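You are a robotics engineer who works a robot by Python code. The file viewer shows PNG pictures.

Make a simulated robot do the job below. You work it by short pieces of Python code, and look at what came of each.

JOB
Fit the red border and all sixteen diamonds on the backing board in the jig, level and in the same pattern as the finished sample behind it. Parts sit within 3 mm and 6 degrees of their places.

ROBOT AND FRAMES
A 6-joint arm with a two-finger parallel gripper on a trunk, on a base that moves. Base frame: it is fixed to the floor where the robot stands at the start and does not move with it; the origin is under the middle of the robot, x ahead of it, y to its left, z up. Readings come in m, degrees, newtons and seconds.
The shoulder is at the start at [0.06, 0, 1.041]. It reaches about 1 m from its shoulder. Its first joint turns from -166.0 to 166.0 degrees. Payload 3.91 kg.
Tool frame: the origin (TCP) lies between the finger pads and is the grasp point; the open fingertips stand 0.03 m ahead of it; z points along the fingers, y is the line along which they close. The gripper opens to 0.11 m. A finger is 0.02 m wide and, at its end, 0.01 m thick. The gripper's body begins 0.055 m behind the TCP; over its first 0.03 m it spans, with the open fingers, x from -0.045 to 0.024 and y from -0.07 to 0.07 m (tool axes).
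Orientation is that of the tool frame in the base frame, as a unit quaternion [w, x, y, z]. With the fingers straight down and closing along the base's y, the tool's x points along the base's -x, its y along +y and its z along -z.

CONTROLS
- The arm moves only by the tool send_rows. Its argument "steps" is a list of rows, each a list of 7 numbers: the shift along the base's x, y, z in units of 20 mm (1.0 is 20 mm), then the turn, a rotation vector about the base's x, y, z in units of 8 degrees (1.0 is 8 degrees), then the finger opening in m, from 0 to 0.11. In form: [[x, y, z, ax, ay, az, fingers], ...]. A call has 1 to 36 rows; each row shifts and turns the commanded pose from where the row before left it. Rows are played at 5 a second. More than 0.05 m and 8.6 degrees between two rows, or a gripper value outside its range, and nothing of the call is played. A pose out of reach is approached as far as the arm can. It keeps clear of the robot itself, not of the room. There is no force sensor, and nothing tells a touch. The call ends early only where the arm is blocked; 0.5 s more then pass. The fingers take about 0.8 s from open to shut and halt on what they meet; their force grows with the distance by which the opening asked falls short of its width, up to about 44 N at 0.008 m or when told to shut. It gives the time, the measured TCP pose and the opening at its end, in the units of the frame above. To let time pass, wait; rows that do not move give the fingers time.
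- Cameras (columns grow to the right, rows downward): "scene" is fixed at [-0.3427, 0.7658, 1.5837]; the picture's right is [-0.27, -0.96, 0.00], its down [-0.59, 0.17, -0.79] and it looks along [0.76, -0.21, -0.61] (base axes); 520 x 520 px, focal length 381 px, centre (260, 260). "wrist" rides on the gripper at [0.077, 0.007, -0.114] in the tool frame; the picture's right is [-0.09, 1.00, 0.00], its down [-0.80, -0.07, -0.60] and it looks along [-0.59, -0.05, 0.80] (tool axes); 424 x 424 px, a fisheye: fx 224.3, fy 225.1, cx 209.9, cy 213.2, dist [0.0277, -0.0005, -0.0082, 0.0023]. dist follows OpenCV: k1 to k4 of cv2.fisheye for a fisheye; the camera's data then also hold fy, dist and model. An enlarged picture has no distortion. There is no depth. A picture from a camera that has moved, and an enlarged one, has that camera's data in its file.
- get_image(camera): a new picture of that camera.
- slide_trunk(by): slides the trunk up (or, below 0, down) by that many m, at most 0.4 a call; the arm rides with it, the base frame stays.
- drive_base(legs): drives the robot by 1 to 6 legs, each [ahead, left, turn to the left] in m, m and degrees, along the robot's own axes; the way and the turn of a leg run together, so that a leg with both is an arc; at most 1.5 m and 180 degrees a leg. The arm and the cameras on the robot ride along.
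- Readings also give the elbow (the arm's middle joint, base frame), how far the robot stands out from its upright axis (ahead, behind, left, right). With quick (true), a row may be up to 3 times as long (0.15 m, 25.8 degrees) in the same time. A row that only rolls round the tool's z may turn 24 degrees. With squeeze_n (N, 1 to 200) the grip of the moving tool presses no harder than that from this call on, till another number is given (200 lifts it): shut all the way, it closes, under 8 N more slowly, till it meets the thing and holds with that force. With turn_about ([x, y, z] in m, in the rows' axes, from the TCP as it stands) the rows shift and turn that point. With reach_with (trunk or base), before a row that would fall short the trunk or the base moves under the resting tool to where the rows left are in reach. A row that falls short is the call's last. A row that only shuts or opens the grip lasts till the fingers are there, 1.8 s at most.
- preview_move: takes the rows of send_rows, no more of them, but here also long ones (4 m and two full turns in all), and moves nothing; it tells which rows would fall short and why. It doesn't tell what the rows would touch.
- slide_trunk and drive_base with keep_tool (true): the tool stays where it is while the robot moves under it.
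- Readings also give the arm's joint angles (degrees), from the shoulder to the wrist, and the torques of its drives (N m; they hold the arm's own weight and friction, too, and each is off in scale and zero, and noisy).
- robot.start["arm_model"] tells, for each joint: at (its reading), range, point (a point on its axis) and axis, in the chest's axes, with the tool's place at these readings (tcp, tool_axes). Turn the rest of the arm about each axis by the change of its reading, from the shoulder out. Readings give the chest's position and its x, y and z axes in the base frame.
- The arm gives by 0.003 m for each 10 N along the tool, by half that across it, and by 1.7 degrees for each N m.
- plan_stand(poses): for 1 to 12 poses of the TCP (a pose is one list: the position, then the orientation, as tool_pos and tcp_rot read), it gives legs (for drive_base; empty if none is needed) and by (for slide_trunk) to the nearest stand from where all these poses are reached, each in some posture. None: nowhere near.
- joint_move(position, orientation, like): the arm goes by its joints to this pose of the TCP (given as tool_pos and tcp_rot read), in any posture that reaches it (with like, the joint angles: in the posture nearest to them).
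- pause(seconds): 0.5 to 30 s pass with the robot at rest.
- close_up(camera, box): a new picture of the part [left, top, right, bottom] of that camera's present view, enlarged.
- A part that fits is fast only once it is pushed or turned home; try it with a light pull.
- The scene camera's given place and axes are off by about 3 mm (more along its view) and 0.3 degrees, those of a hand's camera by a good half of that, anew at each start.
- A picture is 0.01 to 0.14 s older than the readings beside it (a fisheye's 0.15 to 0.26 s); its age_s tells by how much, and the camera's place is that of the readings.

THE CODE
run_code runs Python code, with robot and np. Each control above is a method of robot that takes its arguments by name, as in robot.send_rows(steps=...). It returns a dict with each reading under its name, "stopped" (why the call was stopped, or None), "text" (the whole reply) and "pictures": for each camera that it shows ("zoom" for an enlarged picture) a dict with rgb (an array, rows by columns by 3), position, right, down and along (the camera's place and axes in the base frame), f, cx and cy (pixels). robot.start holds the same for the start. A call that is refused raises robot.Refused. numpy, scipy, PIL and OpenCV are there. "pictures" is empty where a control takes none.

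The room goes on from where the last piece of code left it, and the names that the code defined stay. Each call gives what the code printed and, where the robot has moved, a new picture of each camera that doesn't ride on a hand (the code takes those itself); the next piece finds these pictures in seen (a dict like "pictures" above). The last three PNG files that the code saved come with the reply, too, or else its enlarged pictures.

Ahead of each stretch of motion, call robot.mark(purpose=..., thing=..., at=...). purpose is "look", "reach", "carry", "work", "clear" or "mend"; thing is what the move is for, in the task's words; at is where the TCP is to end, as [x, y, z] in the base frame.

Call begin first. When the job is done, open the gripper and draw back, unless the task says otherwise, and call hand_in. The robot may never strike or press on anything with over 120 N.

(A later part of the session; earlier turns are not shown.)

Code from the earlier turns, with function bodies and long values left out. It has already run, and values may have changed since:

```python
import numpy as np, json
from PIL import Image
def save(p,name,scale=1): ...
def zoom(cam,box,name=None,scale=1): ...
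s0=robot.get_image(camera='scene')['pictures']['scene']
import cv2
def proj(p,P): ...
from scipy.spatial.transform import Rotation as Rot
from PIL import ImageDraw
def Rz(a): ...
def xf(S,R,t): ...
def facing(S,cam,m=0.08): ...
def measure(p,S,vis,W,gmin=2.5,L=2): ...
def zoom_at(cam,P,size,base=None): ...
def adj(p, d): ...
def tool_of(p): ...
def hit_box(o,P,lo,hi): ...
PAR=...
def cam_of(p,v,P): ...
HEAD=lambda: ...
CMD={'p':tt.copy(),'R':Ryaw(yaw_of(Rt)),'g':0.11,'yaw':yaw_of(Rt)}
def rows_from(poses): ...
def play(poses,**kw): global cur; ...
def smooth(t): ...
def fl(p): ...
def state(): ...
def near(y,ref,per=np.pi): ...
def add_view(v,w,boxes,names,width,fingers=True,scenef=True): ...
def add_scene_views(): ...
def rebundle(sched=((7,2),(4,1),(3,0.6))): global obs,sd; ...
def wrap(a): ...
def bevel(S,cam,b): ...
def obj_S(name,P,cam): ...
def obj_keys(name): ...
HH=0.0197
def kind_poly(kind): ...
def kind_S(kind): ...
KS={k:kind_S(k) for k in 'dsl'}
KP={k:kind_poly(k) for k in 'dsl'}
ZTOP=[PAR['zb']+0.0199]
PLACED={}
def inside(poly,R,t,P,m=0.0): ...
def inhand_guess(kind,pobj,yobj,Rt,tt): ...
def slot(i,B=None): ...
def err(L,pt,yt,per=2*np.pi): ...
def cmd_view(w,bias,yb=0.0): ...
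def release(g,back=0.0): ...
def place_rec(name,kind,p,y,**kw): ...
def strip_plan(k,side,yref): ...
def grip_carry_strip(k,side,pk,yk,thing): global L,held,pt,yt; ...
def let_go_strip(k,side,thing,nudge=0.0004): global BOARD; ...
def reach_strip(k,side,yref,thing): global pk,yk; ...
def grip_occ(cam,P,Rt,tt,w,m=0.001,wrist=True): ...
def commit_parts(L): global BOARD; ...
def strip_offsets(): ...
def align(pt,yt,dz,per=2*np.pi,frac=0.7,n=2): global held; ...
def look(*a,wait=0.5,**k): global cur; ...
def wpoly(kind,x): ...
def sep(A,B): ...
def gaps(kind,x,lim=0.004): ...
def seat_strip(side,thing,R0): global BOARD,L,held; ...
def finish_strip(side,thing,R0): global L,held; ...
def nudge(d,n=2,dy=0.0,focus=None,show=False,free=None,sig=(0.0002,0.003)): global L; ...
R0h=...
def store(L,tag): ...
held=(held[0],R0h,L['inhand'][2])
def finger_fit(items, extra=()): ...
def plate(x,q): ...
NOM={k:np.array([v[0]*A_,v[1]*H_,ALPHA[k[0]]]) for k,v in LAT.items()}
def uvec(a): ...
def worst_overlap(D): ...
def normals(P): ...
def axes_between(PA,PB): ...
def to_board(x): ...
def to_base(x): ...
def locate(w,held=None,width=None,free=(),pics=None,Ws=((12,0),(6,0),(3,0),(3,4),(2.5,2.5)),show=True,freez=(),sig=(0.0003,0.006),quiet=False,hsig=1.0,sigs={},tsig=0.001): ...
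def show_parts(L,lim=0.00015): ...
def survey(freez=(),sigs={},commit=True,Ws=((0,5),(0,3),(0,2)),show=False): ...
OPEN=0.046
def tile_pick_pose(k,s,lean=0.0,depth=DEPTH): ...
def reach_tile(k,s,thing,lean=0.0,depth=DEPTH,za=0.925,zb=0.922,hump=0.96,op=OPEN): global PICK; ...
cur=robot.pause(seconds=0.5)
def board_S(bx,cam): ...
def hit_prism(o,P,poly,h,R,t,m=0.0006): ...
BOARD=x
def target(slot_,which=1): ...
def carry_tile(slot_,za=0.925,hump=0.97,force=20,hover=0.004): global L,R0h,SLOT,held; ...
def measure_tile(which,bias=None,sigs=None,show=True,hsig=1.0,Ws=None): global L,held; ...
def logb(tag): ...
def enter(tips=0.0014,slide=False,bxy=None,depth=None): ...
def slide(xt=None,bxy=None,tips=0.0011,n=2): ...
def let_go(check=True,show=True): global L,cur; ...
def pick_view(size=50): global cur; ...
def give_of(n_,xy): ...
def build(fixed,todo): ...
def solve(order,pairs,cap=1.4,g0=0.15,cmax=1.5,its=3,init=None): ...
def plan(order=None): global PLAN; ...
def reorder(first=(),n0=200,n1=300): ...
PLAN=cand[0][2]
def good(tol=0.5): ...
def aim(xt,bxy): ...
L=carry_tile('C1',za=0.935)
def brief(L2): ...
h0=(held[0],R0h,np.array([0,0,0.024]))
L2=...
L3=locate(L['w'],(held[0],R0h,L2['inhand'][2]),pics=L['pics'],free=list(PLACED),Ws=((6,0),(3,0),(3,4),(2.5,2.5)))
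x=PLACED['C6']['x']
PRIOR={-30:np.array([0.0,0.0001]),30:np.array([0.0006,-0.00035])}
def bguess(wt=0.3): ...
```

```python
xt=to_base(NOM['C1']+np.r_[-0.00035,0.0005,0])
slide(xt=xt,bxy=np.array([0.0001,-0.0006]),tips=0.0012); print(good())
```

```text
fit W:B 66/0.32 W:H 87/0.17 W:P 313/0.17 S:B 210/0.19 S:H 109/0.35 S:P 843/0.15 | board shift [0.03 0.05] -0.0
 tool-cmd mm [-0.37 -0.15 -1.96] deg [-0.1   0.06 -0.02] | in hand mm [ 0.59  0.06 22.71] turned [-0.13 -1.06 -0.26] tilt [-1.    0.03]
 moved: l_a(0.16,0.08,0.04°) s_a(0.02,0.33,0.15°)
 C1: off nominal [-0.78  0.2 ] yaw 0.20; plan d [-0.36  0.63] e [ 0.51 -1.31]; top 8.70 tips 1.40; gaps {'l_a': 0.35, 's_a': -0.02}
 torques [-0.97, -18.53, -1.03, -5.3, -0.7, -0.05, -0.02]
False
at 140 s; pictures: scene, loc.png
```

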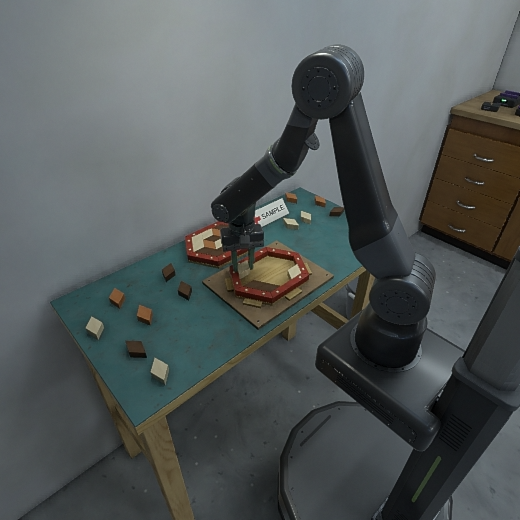

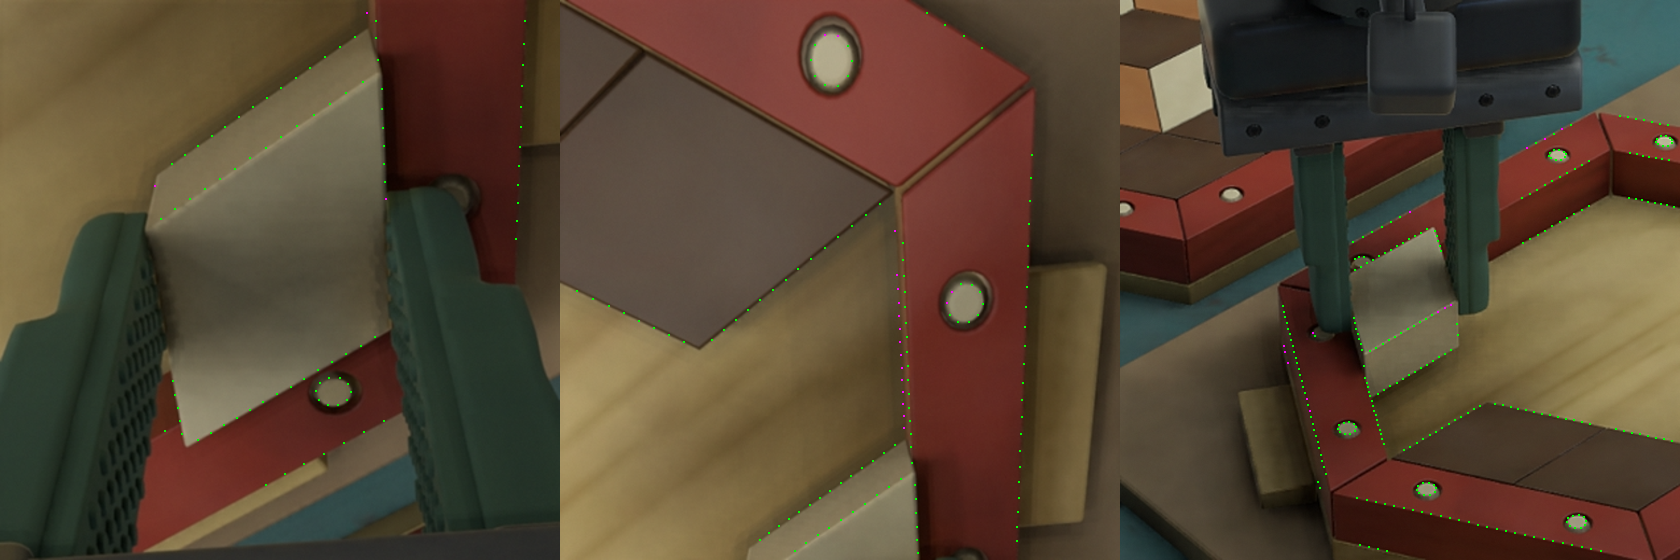

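```python
def let_go(show=False):
    global L,cur
    b=L['tool'][1]-CMD['p']; x=L['hx']
    robot.mark(purpose='clear',thing=PICK['thing'],at=fl(CMD['p']+[0,0,0.03]))
    play([(CMD['p'],CMD['R'],OPEN)]); PLACED[SLOT]=dict(kind='d',x=x.copy(),new=True,src=PICK['k'])
    L=look(None,np.r_[x[:2],ZTOP[0]],bias=b,free=list(PLACED),sigs={SLOT:(0.0008,0.015)},freez=[SLOT],wait=0.5,show=show,tsig=0.0004,Ws=((8,0),(4,0),(3,4),(2.5,2.5))); show_parts(L); commit_parts(L)
    d=to_board(PLACED[SLOT]['x'])-NOM[SLOT]; g=gaps('d',PLACED[SLOT]['x']); g.pop(SLOT); dz=L['pd'][SLOT][3]
    print(f" {SLOT} lies at {(d[:2]*1000).round(2)} yaw {np.degrees(d[2]):.2f} dz {dz*1000:.2f}±{L['psd'][SLOT][3]*1000:.2f}",g)
    store(L,SLOT+' down'); return dz
dz=let_go(); assert abs(dz)<0.0012
reach_tile('c_b',-1,'cream diamond',depth=0.006); pick_view()
survey(sigs={'C1':(0.0003,0.006)}); plan()
L=carry_tile('C2'); logb('arrive')
```

```text
fit W:B 66/0.52 W:P 377/0.25 S:B 220/0.18 S:P 958/0.16 | board shift [-0.01 -0.01] -0.02
 tool-cmd mm [-0.11 -0.28 -2.38] deg [-0.09  0.06 -0.03]
 moved: C1(0.31,-0.53,0.11°,z-0.38)
 C1 lies at [-0.16  0.24] yaw 0.30 dz -0.38±0.28 {'l_a': 0.34, 's_a': 0.65}
reached c_b phi 15.8 15 rows
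 read-cmd [-1.3 -0.5 -0.9] [-1.04, -29.65, -1.2, -7.86, -0.86, 0.25, 0.04]
 survey: board shift [ 0.07 -0.02 -0.01]
 plan (1.6, 0.1) C3:0.76 B1:1.30 B6:1.41 O1:1.27 C4:1.25 B3:0.95 O4:1.00 C5:1.08 | next C2 d [-0.45  0.48] e [ 0.45 -0.77]
 grip 0.0332
 over C2 phi -30.0 16 rows
 fit W:B 100/0.33 W:H 88/1.30 W:P 493/0.20 S:B 206/0.18 S:H 176/0.25 S:P 912/0.16 | board shift [-0.02  0.04] 0.03
 tool-cmd mm [ 0.23 -0.59 -2.64] deg [-0.12 -0.06 -0.02] | in hand mm [ 0.82  0.72 20.66] turned [-0.12  0.62 -0.3 ] tilt [ 0.55 -0.03]
 moved: l_a(-0.15,-0.08,0.07°)
 C2: off nominal [-0.15 -1.36] yaw 0.25; plan d [-0.45  0.48] e [ 0.45 -0.77]; top 26.30 tips 16.95; gaps {'l_a': 1.81, 'C1': 1.28}
at 152 s; pictures: scene, m.png, loc.png
```

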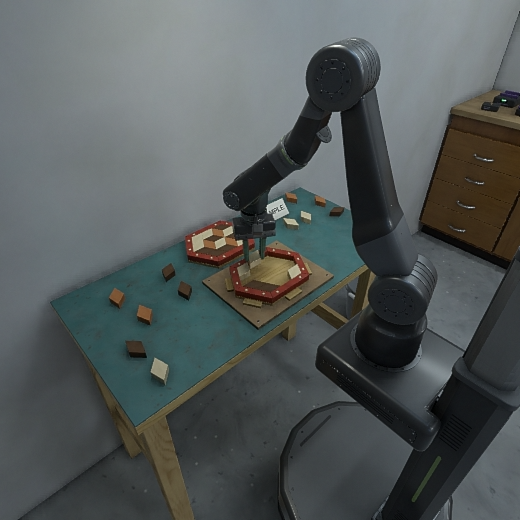

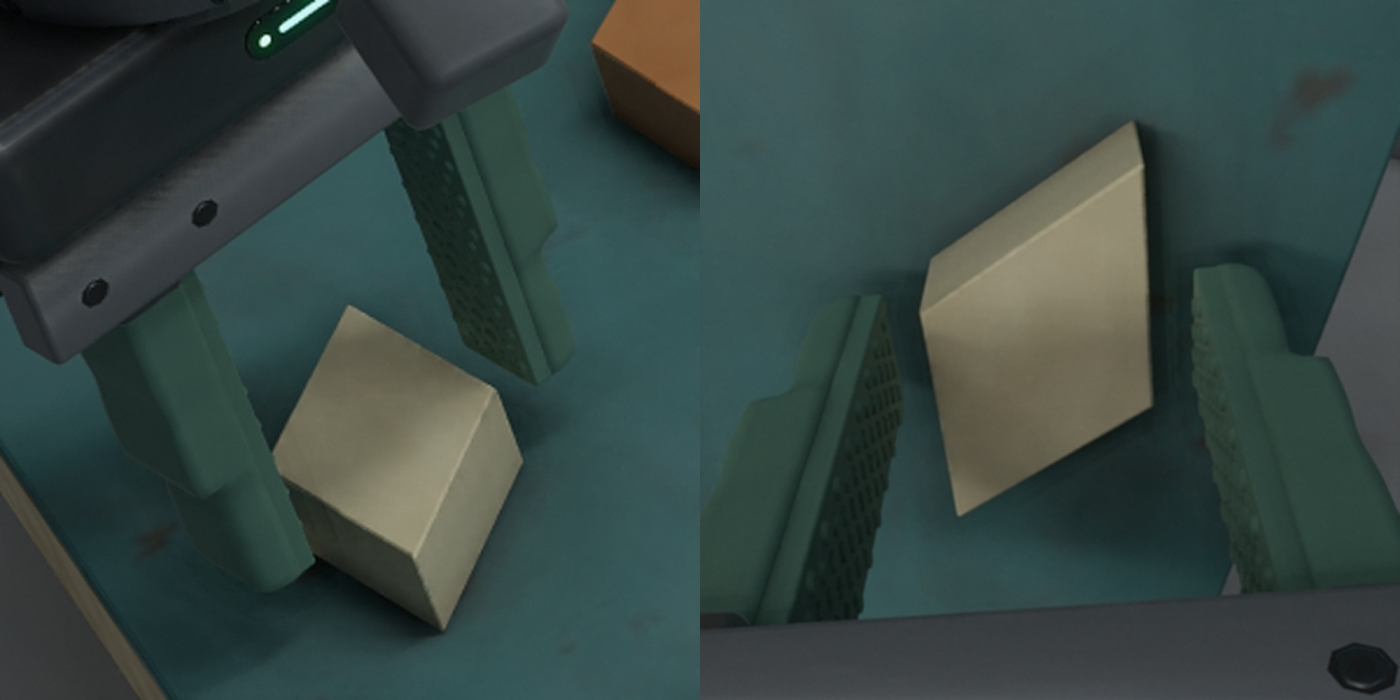

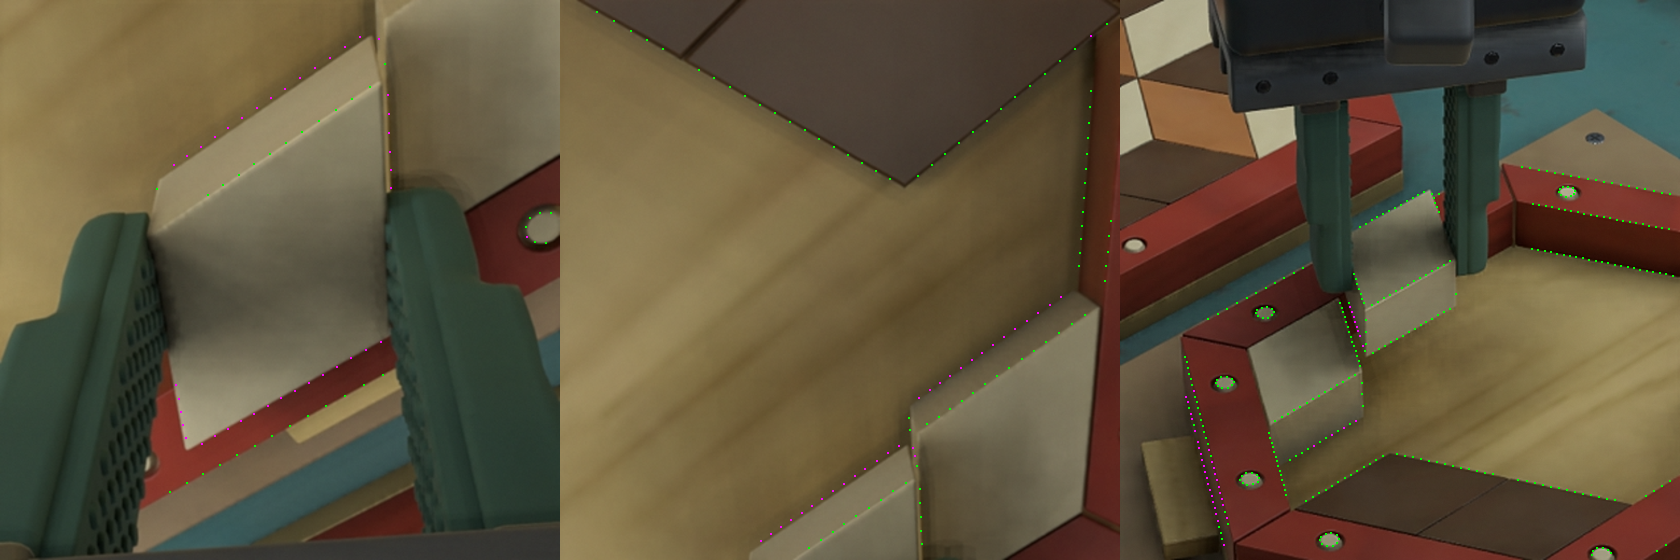

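```python
R,t=L['held']; pz=zoom_at('scene',t-[0,0,0.01],24,base=cam_of(s0,'S',PAR)); pw=zoom('wrist',[178,138,240,200])
Image.fromarray(np.hstack([cv2.resize(np.asarray(p['rgb']).astype(np.uint8),(840,840),interpolation=cv2.INTER_CUBIC) for p in(pz,pw)])).save('m.png')
h0=(held[0],R0h,np.array([0,0,0.023]))
L2=locate(L['w'],h0,pics=[p for p in L['pics'] if p[0]=='W'],free=list(PLACED),Ws=((12,0),(6,0),(3,0),(2.5,0)),show=True); brief(L2)
```

```text
fit W:B 100/0.22 W:H 89/0.34 W:P 492/0.16 | board shift [0.02 0.05] 0.02
 tool-cmd mm [ 0.27 -0.68 -2.66] deg [-0.06 -0.05 -0.02] | in hand mm [-0.13  0.42 22.58] turned [-0.03 -0.9   0.36] tilt [-0.95  0.09]
  -> [ 0.72 -0.72] -0.44 top 24.36
at 152 s; pictures: m.png, loc.png
```

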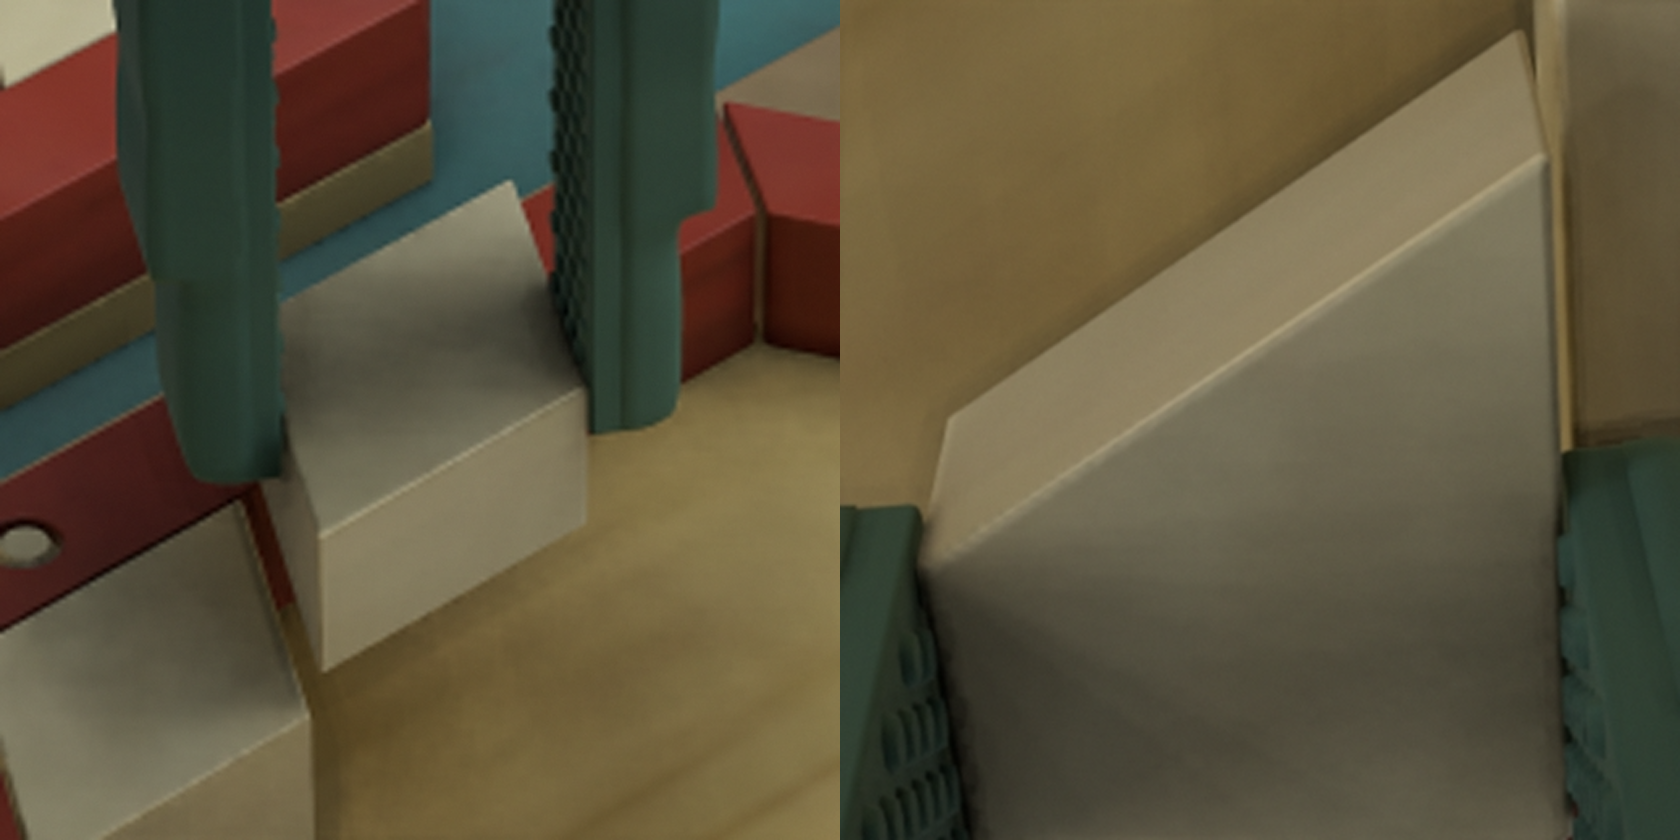

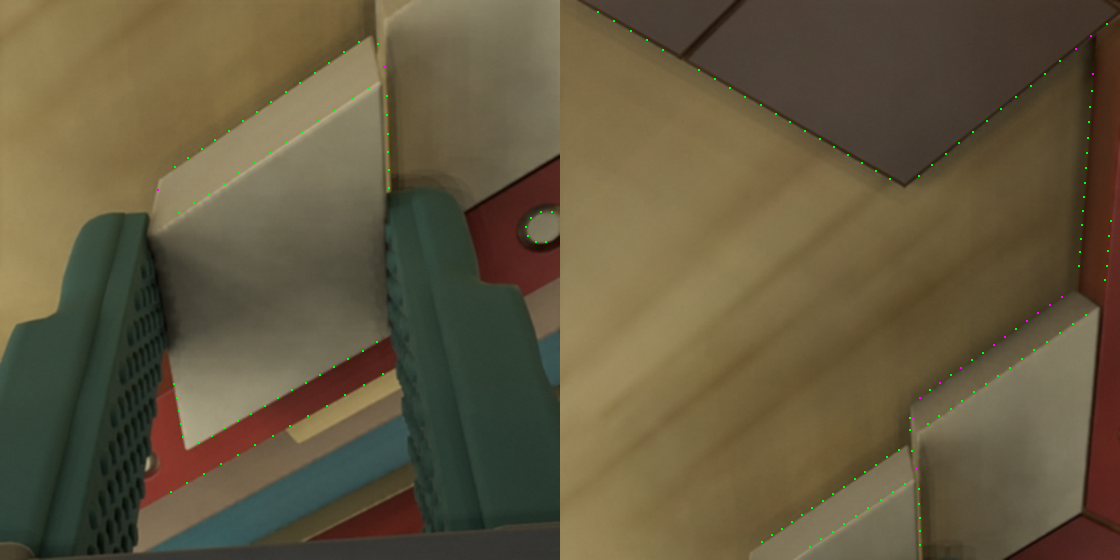

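```python
def rank(n_): return 1 if PLACED[n_]['kind']!='d' else {'C':3,'O':2,'B':0}[n_[0]]
def locate(w,held=None,width=None,free=(),pics=None,Ws=((12,0),(6,0),(3,4),(2.5,2.5)),show=True,freez=(),sig=(0.0003,0.006),quiet=False,hsig=1.0,sigs={},tsig=0.001):
    width=cur['grip_width'] if width is None else width
    Wd=np.array([PAR[f'W{i}'] for i in range(6)]); free=list(free); nf=len(free); x=np.zeros(15+4*nf)
    def sg_of(n_):
        s=sigs.get(n_,sig if PLACED[n_]['kind']=='d' else (0.0002,0.003)); return [s[0],s[0],s[1],0.003 if n_ in freez else 1e-5]
    sg=np.r_[[tsig]*3,[0.002]*3,np.array([0.0012,0.00004,0.001,0.001,0.003,0.0008])*hsig,0.0004,0.0004,0.003,np.concatenate([sg_of(n_) for n_ in free]) if nf else []]
    if held: held=(held[0],held[1],np.array([held[2][0],0.00004,held[2][2]]))
    wb={k:w[k] for k in('position','right','down','along')}|{'_f':0}
    def tool(x): return tool_of(adj(wb,x[:6]))
    def heldpose(x):
        Rt,tt=tool(x); return Rt@Rot.from_rotvec(x[9:12]).as_matrix()@held[1], tt+Rt@(held[2]+x[6:9])
    def ppose(n_,x):
        d=x[15+4*free.index(n_):][:4] if n_ in free else np.zeros(4); X=PLACED[n_]['x']+d[:3]
        xy=Rz(x[14])[:2,:2]@(X[:2]-BOARD[:2])+BOARD[:2]+x[12:14]
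        return Rz(X[2]+x[14]),np.array([xy[0],xy[1],ZTOP[0]+PLACED[n_].get('dz',0)+d[3]])
    SC={id(p):cam_of(p,'S',PAR) for c,p in pics if c=='S'}
    def cam(c,p,x): return adj(p,Wd+x[:6]) if c=='W' else SC[id(p)]
    def samples(n_,x,cp):
        if n_=='B': return board_S(BOARD+x[12:15],cp)
        if n_=='H': return bevel(xf(KS[held[0]],*heldpose(x)),cp,PAR['b'])
        return bevel(xf(KS[PLACED[n_]['kind']],*ppose(n_,x)),cp,PAR['b'])
    names=['B']+(['H'] if held else [])+list(PLACED)
    for Ww,Wsn in Ws:
        ob=[]; Rt,tt=tool(x); VIS={}
        solids={n_:(KP[PLACED[n_]['kind']],)+ppose(n_,x) for n_ in PLACED}
        if held: solids['H']=(KP[held[0]],)+heldpose(x)
        for c,p in pics:
            W=Ww if c=='W' else Wsn
            if W==0: continue
            q=cam(c,p,x); cp=q['position']; N=p['rgb'].shape[0]
            for n_ in names:
                if (c,n_) not in VIS:
                    S=samples(n_,x,cp); vis,sil=facing(S,cp,0.0); P=S[0]; seam=np.zeros(len(P),bool)
                    d=cp-P; ds=np.linalg.norm(d,axis=1); d/=ds[:,None]
                    sp=np.minimum(np.abs((S[2]*d).sum(1)),np.abs((S[3]*d).sum(1)))*0.02/ds
                    vis&=((P-cp)@q['along'])>0.02
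                    if n_ in PLACED: vis&=S[4]!=3
                    vis&=~grip_occ(cp,P,Rt,tt,width,0.0012,c=='W')
                    if c=='S':
                        o=Rt.T@(cp-tt); vis&=~hit_box(o,(P-tt)@Rt,np.array([0.04,-0.02,-0.15]),np.array([0.105,0.035,-0.09]))
                    for m_,(poly,R,t) in solids.items():
                        if m_==n_ or not vis.any(): continue
                        i=np.nonzero(vis)[0]; h=hit_prism(cp,P[i],poly,HH,R,t,0.0011 if (n_=='H' or m_=='H') else 0.0016)
                        if n_ in PLACED and m_ in PLACED and rank(n_)>rank(m_): k=h&(S[4][i]==0); seam[i[k]]=True; h&=~k
                        vis[i[h]]=False
                    VIS[c,n_]=(S,vis,sil,sp,seam)
                S,vis,sil,sp,seam=VIS[c,n_]
                if vis.sum()<3: continue
                vis=vis&~((S[4]<=2)&~sil&(sp*p['f']<4)&~seam)
                uv=proj(q,S[0]); vis&=(uv>4).all(1)&(uv<N-4).all(1)
                if vis.sum()<3: continue
                idx,uv,nr=measure(q,S,vis,W)
                if len(idx)<3: continue
                tg=S[4][idx]; wt=np.where(tg==1,1.0 if n_=='H' else 0.1,np.where(tg==2,0.5,np.where(tg==4,0.5,1.0)))*0.6
                wt=wt*np.where((tg<=2)&~sil[idx],0.3,1.0)*np.where(seam[idx],0.6,1.0)
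                ks=(list(range(6)) if (c=='W' or n_=='H') else [])+(list(range(6,12)) if n_=='H' else [12,13,14])+([15+4*free.index(n_)+j for j in range(4 if n_ in freez else 3)] if n_ in free else [])
                ob.append(dict(c=c,p=p,n=n_,idx=idx,uv=uv,nr=nr,wt=wt,ks=ks,cc=np.full(len(idx),max(0.8,W/4))))
        def rs(o,x):
            q=cam(o['c'],o['p'],x); return ((proj(q,samples(o['n'],x,q['position'])[0][o['idx']])-o['uv'])*o['nr']).sum(1)
        for o in ob:
            o['r0']=rs(o,x); J=np.zeros((len(o['idx']),len(x)))
            for j in o['ks']:
                x2=x.copy(); x2[j]+=1e-5; J[:,j]=(rs(o,x2)-o['r0'])/1e-5
            o['J']=J
        J=np.vstack([o['J'] for o in ob]); r0,wt,c0=(np.concatenate([o[k] for o in ob]) for k in('r0','wt','cc')); dx=np.zeros(len(x))
        for it in range(30):
            r=r0+J@dx; cc=c0*(1 if it>4 else 2); ww=wt/(1+(r/cc)**2)/cc**2/3
            H=J.T@(J*ww[:,None])+np.diag(1/sg**2); dx-=np.linalg.solve(H,J.T@(ww*r)+(x+dx)/sg**2)
        x=x+dx
    C=np.linalg.inv(H); out=dict(x=x,sd=np.sqrt(np.diag(C)),tool=tool(x),board=BOARD+x[12:15],pics=pics,ob=ob,w=w)
    for o in ob: o['r']=o['r0']+o['J']@dx
    out['parts']={n_:ppose(n_,x) for n_ in PLACED}; out['psd']={n_:out['sd'][15+4*i:19+4*i] for i,n_ in enumerate(free)}; out['pd']={n_:x[15+4*i:19+4*i] for i,n_ in enumerate(free)}
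    out['wcam']=cam('W',w,x)
    if held:
        out['held']=heldpose(x); Rt,tt=out['tool']; out['inhand']=(held[0],Rt.T@out['held'][0],Rt.T@(out['held'][1]-tt))
    if not quiet:
        st={}
        for o in ob: st.setdefault(o['c']+':'+(o['n'] if o['n'] in('B','H') else 'P'),[]).append(o['r'])
        print(' fit',' '.join(f"{k} {len(np.concatenate(v))}/{np.median(np.abs(np.concatenate(v))):.2f}" for k,v in st.items()),'| board shift',(x[12:14]*1000).round(2),np.degrees(x[14]).round(2))
        print(' tool-cmd mm',((out['tool'][1]-CMD['p'])*1000).round(2),'deg',np.degrees(Rot.from_matrix(out['tool'][0]@CMD['R'].T).as_rotvec()).round(2),end='')
        if held: print(' | in hand mm',(out['inhand'][2]*1000).round(2),'turned',np.degrees(x[9:12]).round(2),'tilt',np.degrees(out['held'][0][:2,2]).round(2),end='')
        print()
    if show:
        ims=[]
        for c,p in ([cp_ for cp_ in pics if cp_[0]=='W'][:2]+[cp_ for cp_ in pics if cp_[0]=='S'])[:3]:
            q=cam(c,p,x); sc=560/p['rgb'].shape[0]; im=Image.fromarray(np.asarray(p['rgb']).astype(np.uint8)).resize((560,560),Image.BICUBIC); d=ImageDraw.Draw(im)
            for o in ob:
                if o['p'] is p:
                    for (u,v),r_ in zip(proj(q,samples(o['n'],x,q['position'])[0][o['idx']])*sc,o['r']): d.rectangle([u-1,v-1,u,v],fill=(0,255,0) if abs(r_)<1 else (255,0,255))
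            ims.append(np.asarray(im))
        Image.fromarray(np.hstack(ims)).save('loc.png')
    return out
for z in(0.0225,0.024):
    L2=locate(L['w'],(held[0],R0h,np.array([0,0,z])),pics=L['pics'],free=list(PLACED),show=False); brief(L2); show_parts(L2)
L2=locate(L['w'],(held[0],R0h,np.array([0,0,0.0235])),pics=[p for p in L['pics'] if p[0]=='W'],free=list(PLACED),show=False); brief(L2)
held=(held[0],R0h,np.array([0,0,0.0235]))
_lk=look
def look(*a,**k): return _lk(*a,**k)
def remeasure(which=2):
    global look
    def look(*a,**k): k['wait']=0; return _lk(*a,**k)
    try: measure_tile(which,bias=L['tool'][1]-CMD['p'])
    finally:
        def look(*a,**k): return _lk(*a,**k)
remeasure()
def where():
    print(' '.join(f"{k}({d[0]*1000:.2f},{d[1]*1000:.2f},{np.degrees(d[2]):.1f}°)" for k,d in((k,to_board(v['x'])-NOM[k]) for k,v in PLACED.items() if k in NOM)))
where(); strip_offsets()
```

```text
fit W:B 101/0.34 W:H 83/0.87 W:P 619/0.24 S:B 206/0.18 S:H 174/0.48 S:P 1104/0.16 | board shift [0.01 0.02] -0.0
 tool-cmd mm [ 0.26 -0.63 -2.6 ] deg [-0.08 -0.03 -0.03] | in hand mm [-0.4   0.06 21.5 ] turned [-0.   0.1  0. ] tilt [0.07 0.07]
  -> [ 1.08 -0.65] -0.06 top 25.49
 fit W:B 101/0.33 W:H 82/0.77 W:P 620/0.24 S:B 206/0.18 S:H 173/0.51 S:P 1103/0.15 | board shift [0.02 0.02] -0.0
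 tool-cmd mm [ 0.3  -0.61 -2.59] deg [-0.09 -0.02 -0.03] | in hand mm [-0.47  0.06 21.65] turned [-0.   0.1 -0. ] tilt [0.08 0.08]
  -> [ 1.12 -0.56] -0.06 top 25.36
 fit W:B 100/0.30 W:H 79/0.25 W:P 623/0.17 | board shift [0.01 0.06] 0.03
 tool-cmd mm [ 0.27 -0.69 -2.6 ] deg [-0.04 -0.03 -0.01] | in hand mm [-0.97  0.04 23.28] turned [0. 0. 0.] tilt [-0.03  0.04]
  -> [ 1.49 -0.2 ] -0.07 top 23.72
 fit W:B 101/0.32 W:H 85/0.85 W:P 619/0.21 S:B 206/0.19 S:H 173/0.51 S:P 1102/0.16 | board shift [0.01 0.02] 0.0
 tool-cmd mm [ 0.24 -0.65 -2.58] deg [-0.07 -0.04 -0.02] | in hand mm [-0.43  0.06 21.54] turned [-0.   0.1  0. ] tilt [0.06 0.06]
 C2: off nominal [ 1.1  -0.64] yaw -0.05; plan d [-0.45  0.48] e [ 0.45 -0.77]; top 25.48 tips 17.01; gaps {'l_a': 1.22, 'C1': 1.92}
B5(-0.47,-0.37,-0.4°) B4(-0.24,-0.53,-0.2°) C6(0.14,-0.31,0.7°) C1(-0.18,0.21,0.2°)
   l_a along, outward mm [-0.21  0.13] deg -0.05
   s_a along, outward mm [-0.14  0.31] deg 0.25
   l_b along, outward mm [-0.37  0.36] deg -0.1
   s_b along, outward mm [0.53 0.3 ] deg -0.0
   s_d along, outward mm [ 0.08 -0.34] deg 0.04
   s_c along, outward mm [-0.37  0.44] deg 0.06
at 152 s; pictures: loc.png
```

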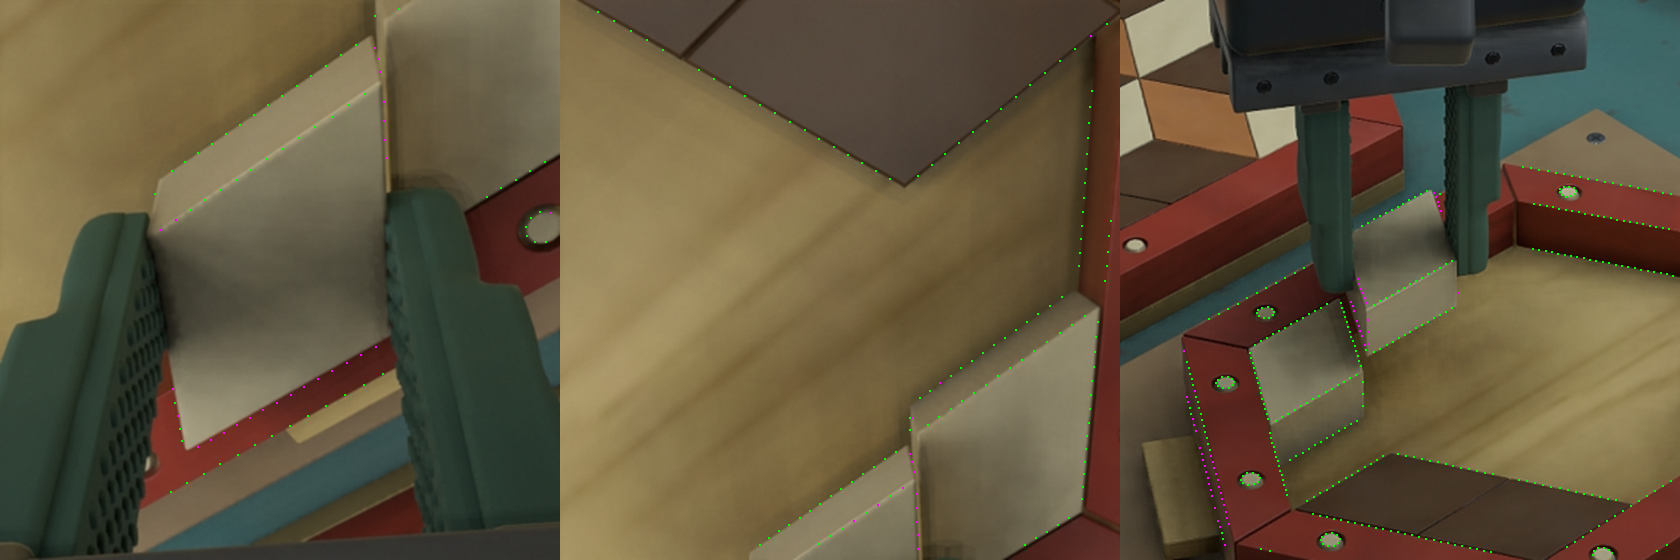

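```python
cur=robot.pause(seconds=1.0); held=(held[0],R0h,np.array([-0.0009,0,0.0233]))
remeasure()
L2=locate(L['w'],held,pics=[p for p in L['pics'] if p[0]=='W'],free=list(PLACED),show=False); brief(L2)
```

```text
fit W:B 100/0.25 W:H 88/0.38 W:P 615/0.21 S:B 206/0.19 S:H 174/0.14 S:P 1105/0.16 | board shift [-0.02 -0.03] -0.01
 tool-cmd mm [ 0.76 -0.1  -2.2 ] deg [-0.02 -0.07 -0.03] | in hand mm [-0.91  0.03 23.06] turned [-0.    0.05 -0.  ] tilt [-0.02  0.02]
 C2: off nominal [1.07 0.52] yaw -0.05; plan d [-0.45  0.48] e [ 0.45 -0.77]; top 24.34 tips 17.39; gaps {'l_a': 0.05, 'C1': 1.29}
 fit W:B 100/0.24 W:H 88/0.24 W:P 615/0.17 | board shift [-0.07 -0.08] 0.04
 tool-cmd mm [ 0.74 -0.19 -2.25] deg [-0.02 -0.04 -0.  ] | in hand mm [-0.98  0.03 23.29] turned [ 0.    0.01 -0.  ] tilt [-0.04  0.02]
  -> [1.16 0.62] -0.06 top 24.06
at 153 s; pictures: scene, loc.png
```

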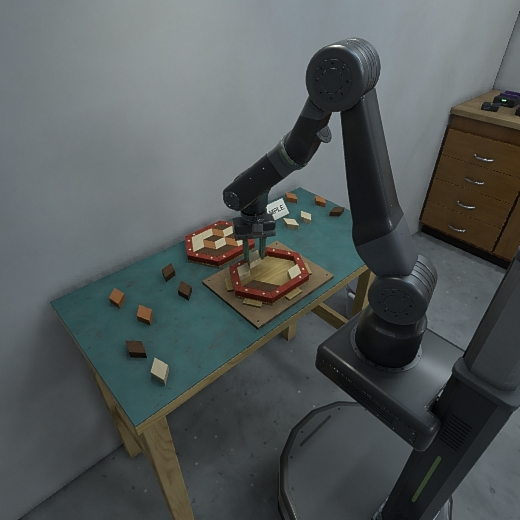

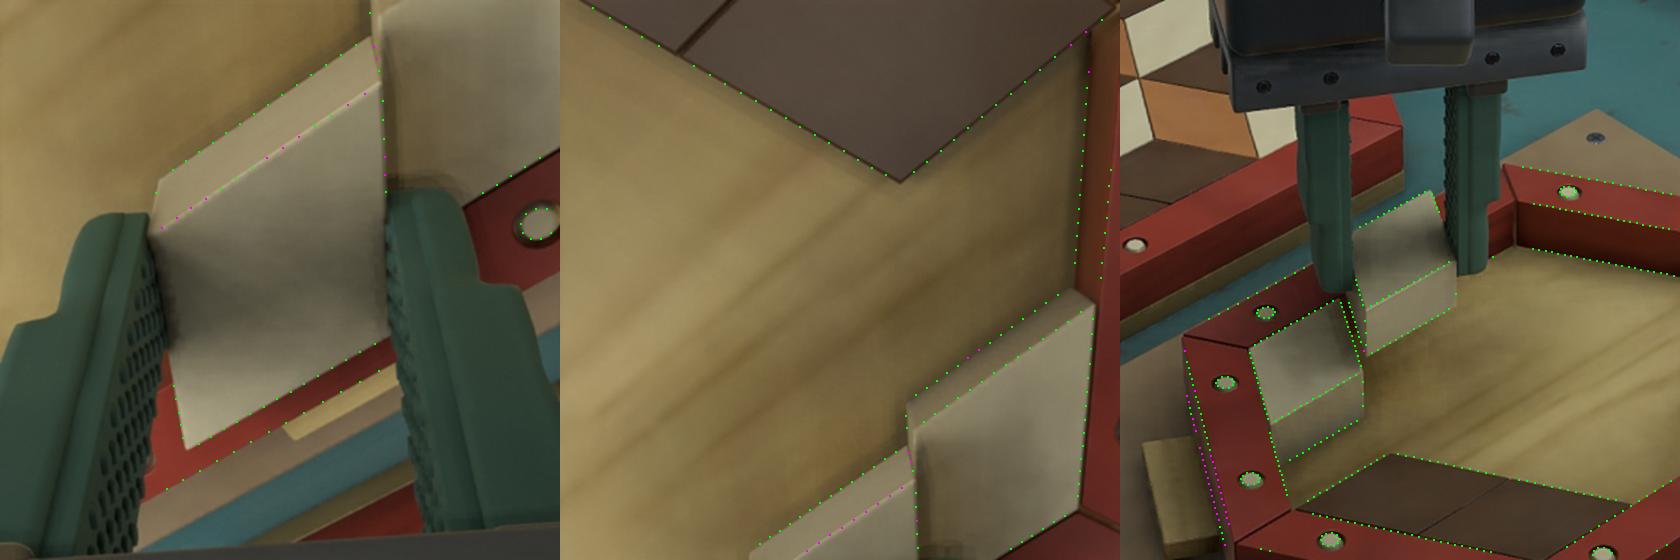

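```python
def look(*a,wait=1.0,**k): return _lk(*a,wait=(1.0 if wait else 0),**k)
def remeasure(which=2):
    global look
    keep=look
    def look(*a,**k): k['wait']=0; return _lk(*a,**k)
    try: measure_tile(which,bias=L['tool'][1]-CMD['p'])
    finally: look=keep
PRIOR={-30:np.array([0.00012,-0.00017]),30:np.array([0.00048,-0.00038])}
def bguess(wt=0.1):
    ph=30 if CMD['yaw']>HEAD() else -30
    return PRIOR[ph]*(1-wt)+(L['tool'][1]-CMD['p'])[:2]*wt
BIAS=np.array([0.0003,-0.0003,-0.002])
def set_d(slot_,d=None,e=None):
    if d is not None: PLAN[1][slot_]=np.array(d,float)
    if e is not None: PLAN[2][slot_]=np.array(e,float)
def from_n(a1,v1,a2,v2): return np.linalg.solve([uvec(a1),uvec(a2)],[v1,v2])
plan(); set_d('C2',from_n(150,1.35,90,0.9)); print(PLAN[1]['C2'])
enter(slide=True,tips=0.0012,bxy=bguess()); where()
```

```text
plan (1.6, 0.1) C3:0.75 B1:1.28 B6:1.42 O1:1.35 C4:1.23 B3:0.93 O4:0.97 C5:1.00 | next C2 d [-0.4  0.4] e [ 0.44 -0.95]
[-1.03923048  0.9       ]
 fit W:H 82/0.33 W:P 553/0.20 W:B 82/0.25 S:B 206/0.19 S:H 150/0.08 S:P 1067/0.16 | board shift [ 0.01 -0.  ] -0.0
 tool-cmd mm [ 0.28 -1.   -2.18] deg [-0.05 -0.04 -0.05] | in hand mm [-0.82  0.04 22.97] turned [-0.  0.  0.] tilt [-0.04  0.05]
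 C2: off nominal [-0.31  0.51] yaw -0.04; plan d [-1.04  0.9 ] e [ 0.44 -0.95]; top 8.27 tips 1.23; gaps {'l_a': 0.1, 'C1': 0.13}
 torques [-1.09, -18.02, -1.12, -4.96, -0.68, 0.04, 0.02]
B5(-0.46,-0.37,-0.5°) B4(-0.21,-0.58,-0.1°) C6(0.12,-0.26,0.6°) C1(-0.21,0.20,0.3°)
at 156 s; pictures: scene, loc.png
```

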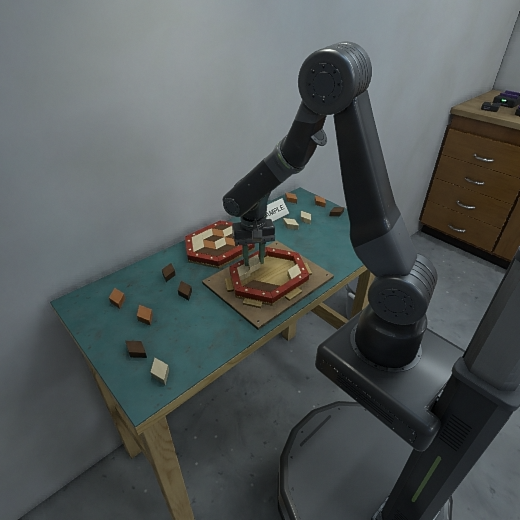

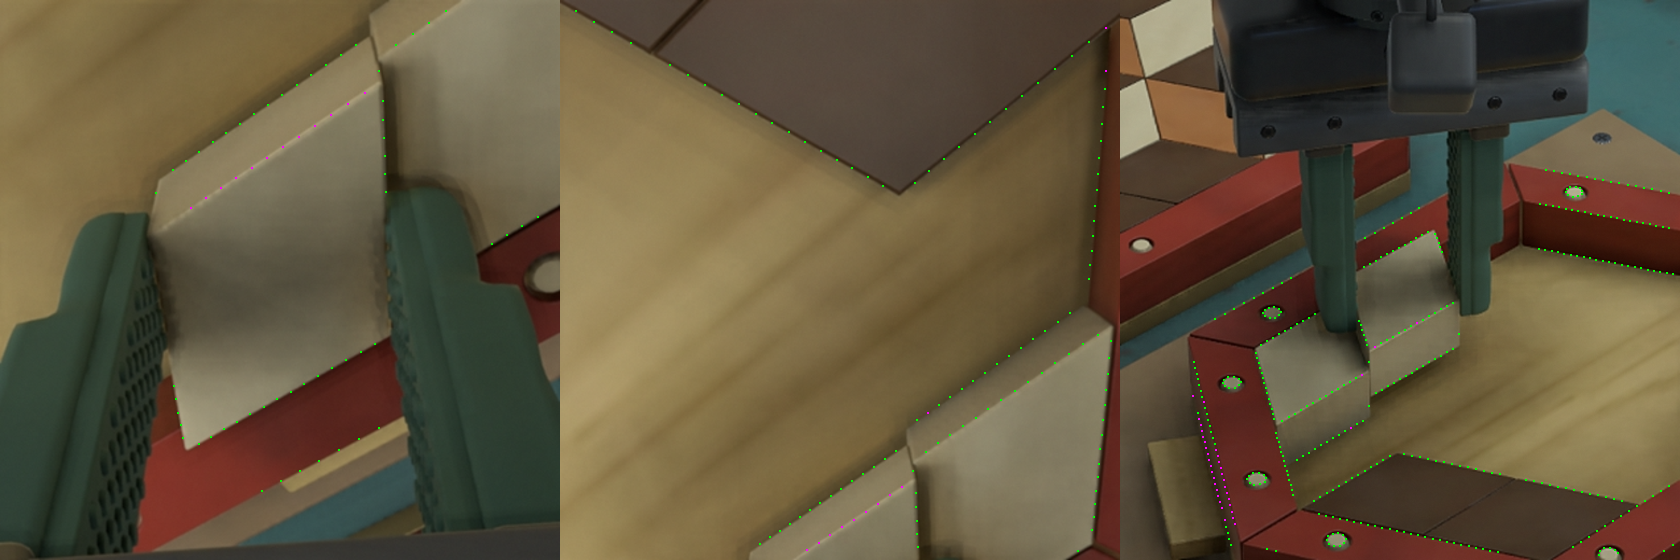

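```python
def curb(): return (L['tool'][1]-CMD['p'])[:2]
set_d('C2',from_n(150,1.25,90,0.75))
slide(bxy=curb()*0.75+0.25*PRIOR[-30],tips=0.0012); where()
```

```text
fit W:H 82/0.32 W:P 561/0.23 W:B 80/0.29 S:B 206/0.21 S:H 147/0.09 S:P 1072/0.18 | board shift [-0.   0.1] 0.01
 tool-cmd mm [ 0.01 -0.94 -1.81] deg [-0.07 -0.08 -0.  ] | in hand mm [-0.83  0.04 23.  ] turned [-0.  0.  0.] tilt [-0.07  0.06]
 moved: C1(-0.05,0.34,-0.09°)
 C2: off nominal [-0.87  0.45] yaw -0.02; plan d [-1.01  0.75] e [ 0.44 -0.95]; top 8.58 tips 1.56; gaps {'l_a': 0.16, 'C1': 0.04}
 torques [-1.44, -17.97, -1.02, -5.13, -0.48, 0.0, 0.04]
B5(-0.43,-0.35,-0.5°) B4(-0.16,-0.60,-0.1°) C6(0.13,-0.27,0.6°) C1(-0.53,0.31,0.2°)
at 157 s; pictures: scene, loc.png
```

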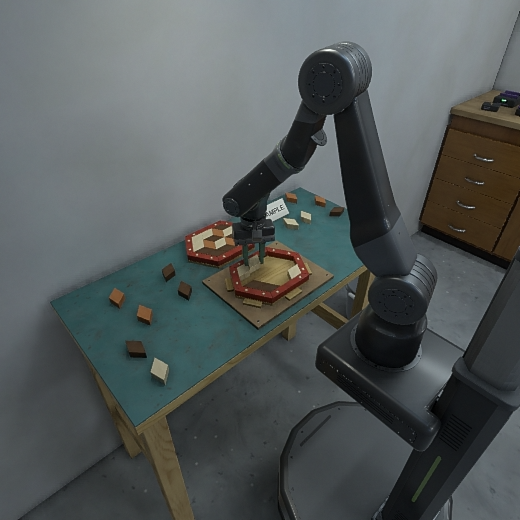

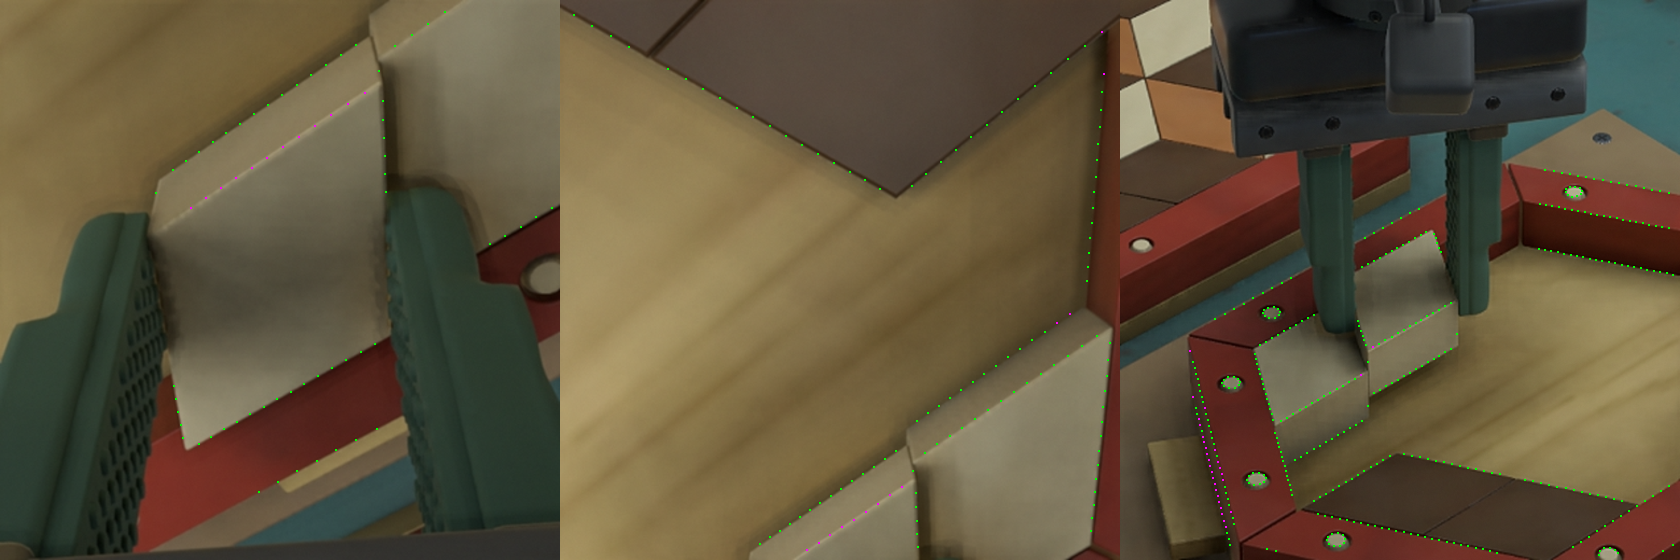

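```python
dz=let_go(); assert abs(dz)<0.0012
reach_tile('c_a',-1,'cream diamond',depth=0.006)
survey(sigs={'C2':(0.0003,0.006)}); plan()
L=carry_tile('C3'); logb('arrive'); where(); plan()
```

```text
fit W:P 629/0.25 W:B 77/0.26 S:B 223/0.18 S:P 1262/0.19 | board shift [0.11 0.1 ] 0.02
 tool-cmd mm [-0.08 -0.49 -1.93] deg [-0.02 -0.04  0.  ]
 moved: C2(-0.30,-0.81,0.35°,z0.17)
 C2 lies at [-0.28 -0.18] yaw 0.34 dz 0.17±0.35 {'l_a': 0.67, 'C1': 0.95}
reached c_a phi 16.5 14 rows
 survey: board shift [ 0.06  0.01 -0.01]
 plan (1.6, 0.1) C3:0.61 B1:1.16 B6:1.44 O1:1.39 C4:1.00 B3:0.88 O4:0.72 C5:0.80 | next C3 d [-0.74 -0.  ] e [-0.41 -0.45]
 grip 0.0335
 over C3 phi -30.0 13 rows
 fit W:B 70/0.36 W:H 89/0.46 W:P 456/0.31 S:B 190/0.19 S:H 142/0.27 S:P 1012/0.13 | board shift [-0.08  0.  ] 0.01
 tool-cmd mm [ 0.16 -0.64 -2.53] deg [0.03 0.04 0.  ] | in hand mm [-0.21  0.05 24.64] turned [-0.   -0.04  0.  ] tilt [-0.01 -0.03]
 C3: off nominal [-0.09 -0.46] yaw -0.00; plan d [-0.74 -0.  ] e [-0.41 -0.45]; top 22.83 tips 17.46; gaps {'s_a': 0.95, 's_c': 0.83, 'B4': 0.67, 'C1': 1.1, 'C2': 0.64}
B5(-0.47,-0.37,-0.4°) B4(-0.24,-0.74,-0.1°) C6(0.05,-0.26,0.6°) C1(-0.53,0.29,0.2°) C2(-0.28,-0.10,0.3°)
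 plan (1.6, 0.1) C3:0.62 B1:1.18 B6:1.44 O1:1.41 C4:1.02 B3:0.88 O4:0.72 C5:0.81 | next C3 d [-0.79  0.02] e [-0.4  -0.34]
at 169 s; pictures: scene, loc.png
```

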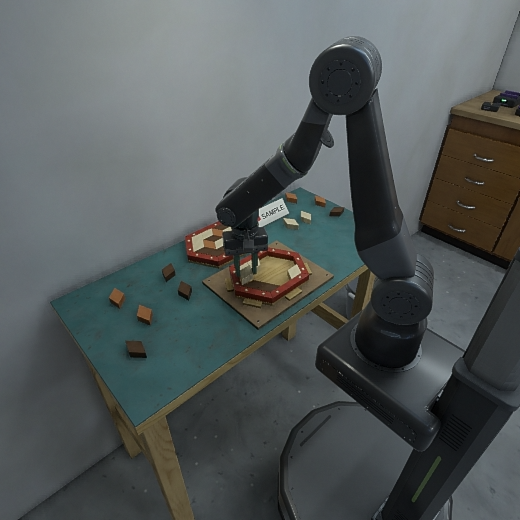

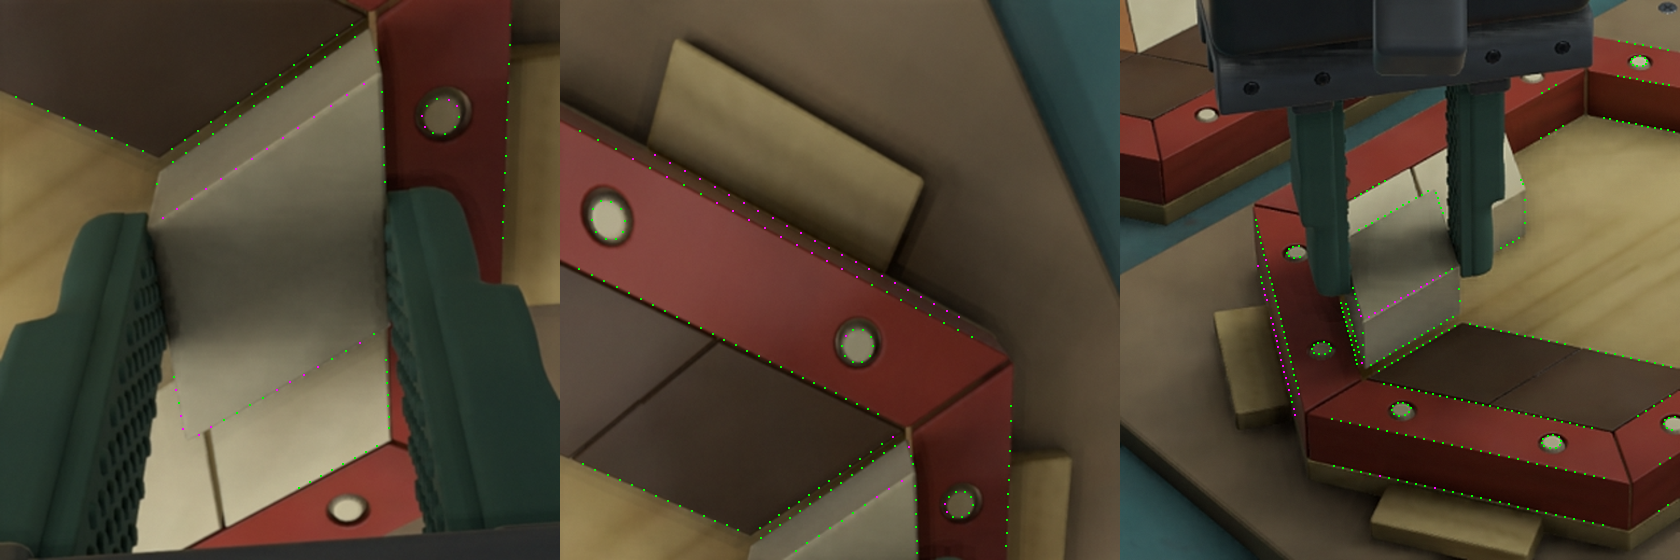

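```python
set_d('C3',d=(-0.6,-0.2),e=(-0.05,-0.3))
enter(depth=0.003,bxy=bguess(0.6)); where()
```

```text
fit W:B 70/0.39 W:H 60/0.35 W:P 409/0.30 S:B 182/0.20 S:H 89/0.68 S:P 956/0.13 | board shift [0.   0.01] -0.01
 tool-cmd mm [ 0.3  -0.86 -1.59] deg [ 0.03  0.01 -0.02] | in hand mm [ 0.22  0.05 24.45] turned [-0.   -0.01  0.  ] tilt [-0.   -0.03]
 C3: off nominal [ 0.18 -0.71] yaw -0.01; plan d [-0.6 -0.2] e [-0.05 -0.3 ]; top 18.12 tips 12.57; gaps {'s_a': 1.29, 's_c': 0.91, 'B4': 0.44, 'C1': 1.39, 'C2': 0.9}
 torques [-1.06, -16.63, -1.1, -4.54, -0.61, 0.21, 0.04]
B5(-0.46,-0.37,-0.4°) B4(-0.23,-0.74,-0.1°) C6(0.05,-0.24,0.6°) C1(-0.50,0.33,0.2°) C2(-0.28,-0.09,0.3°)
at 171 s; pictures: scene, loc.png
```

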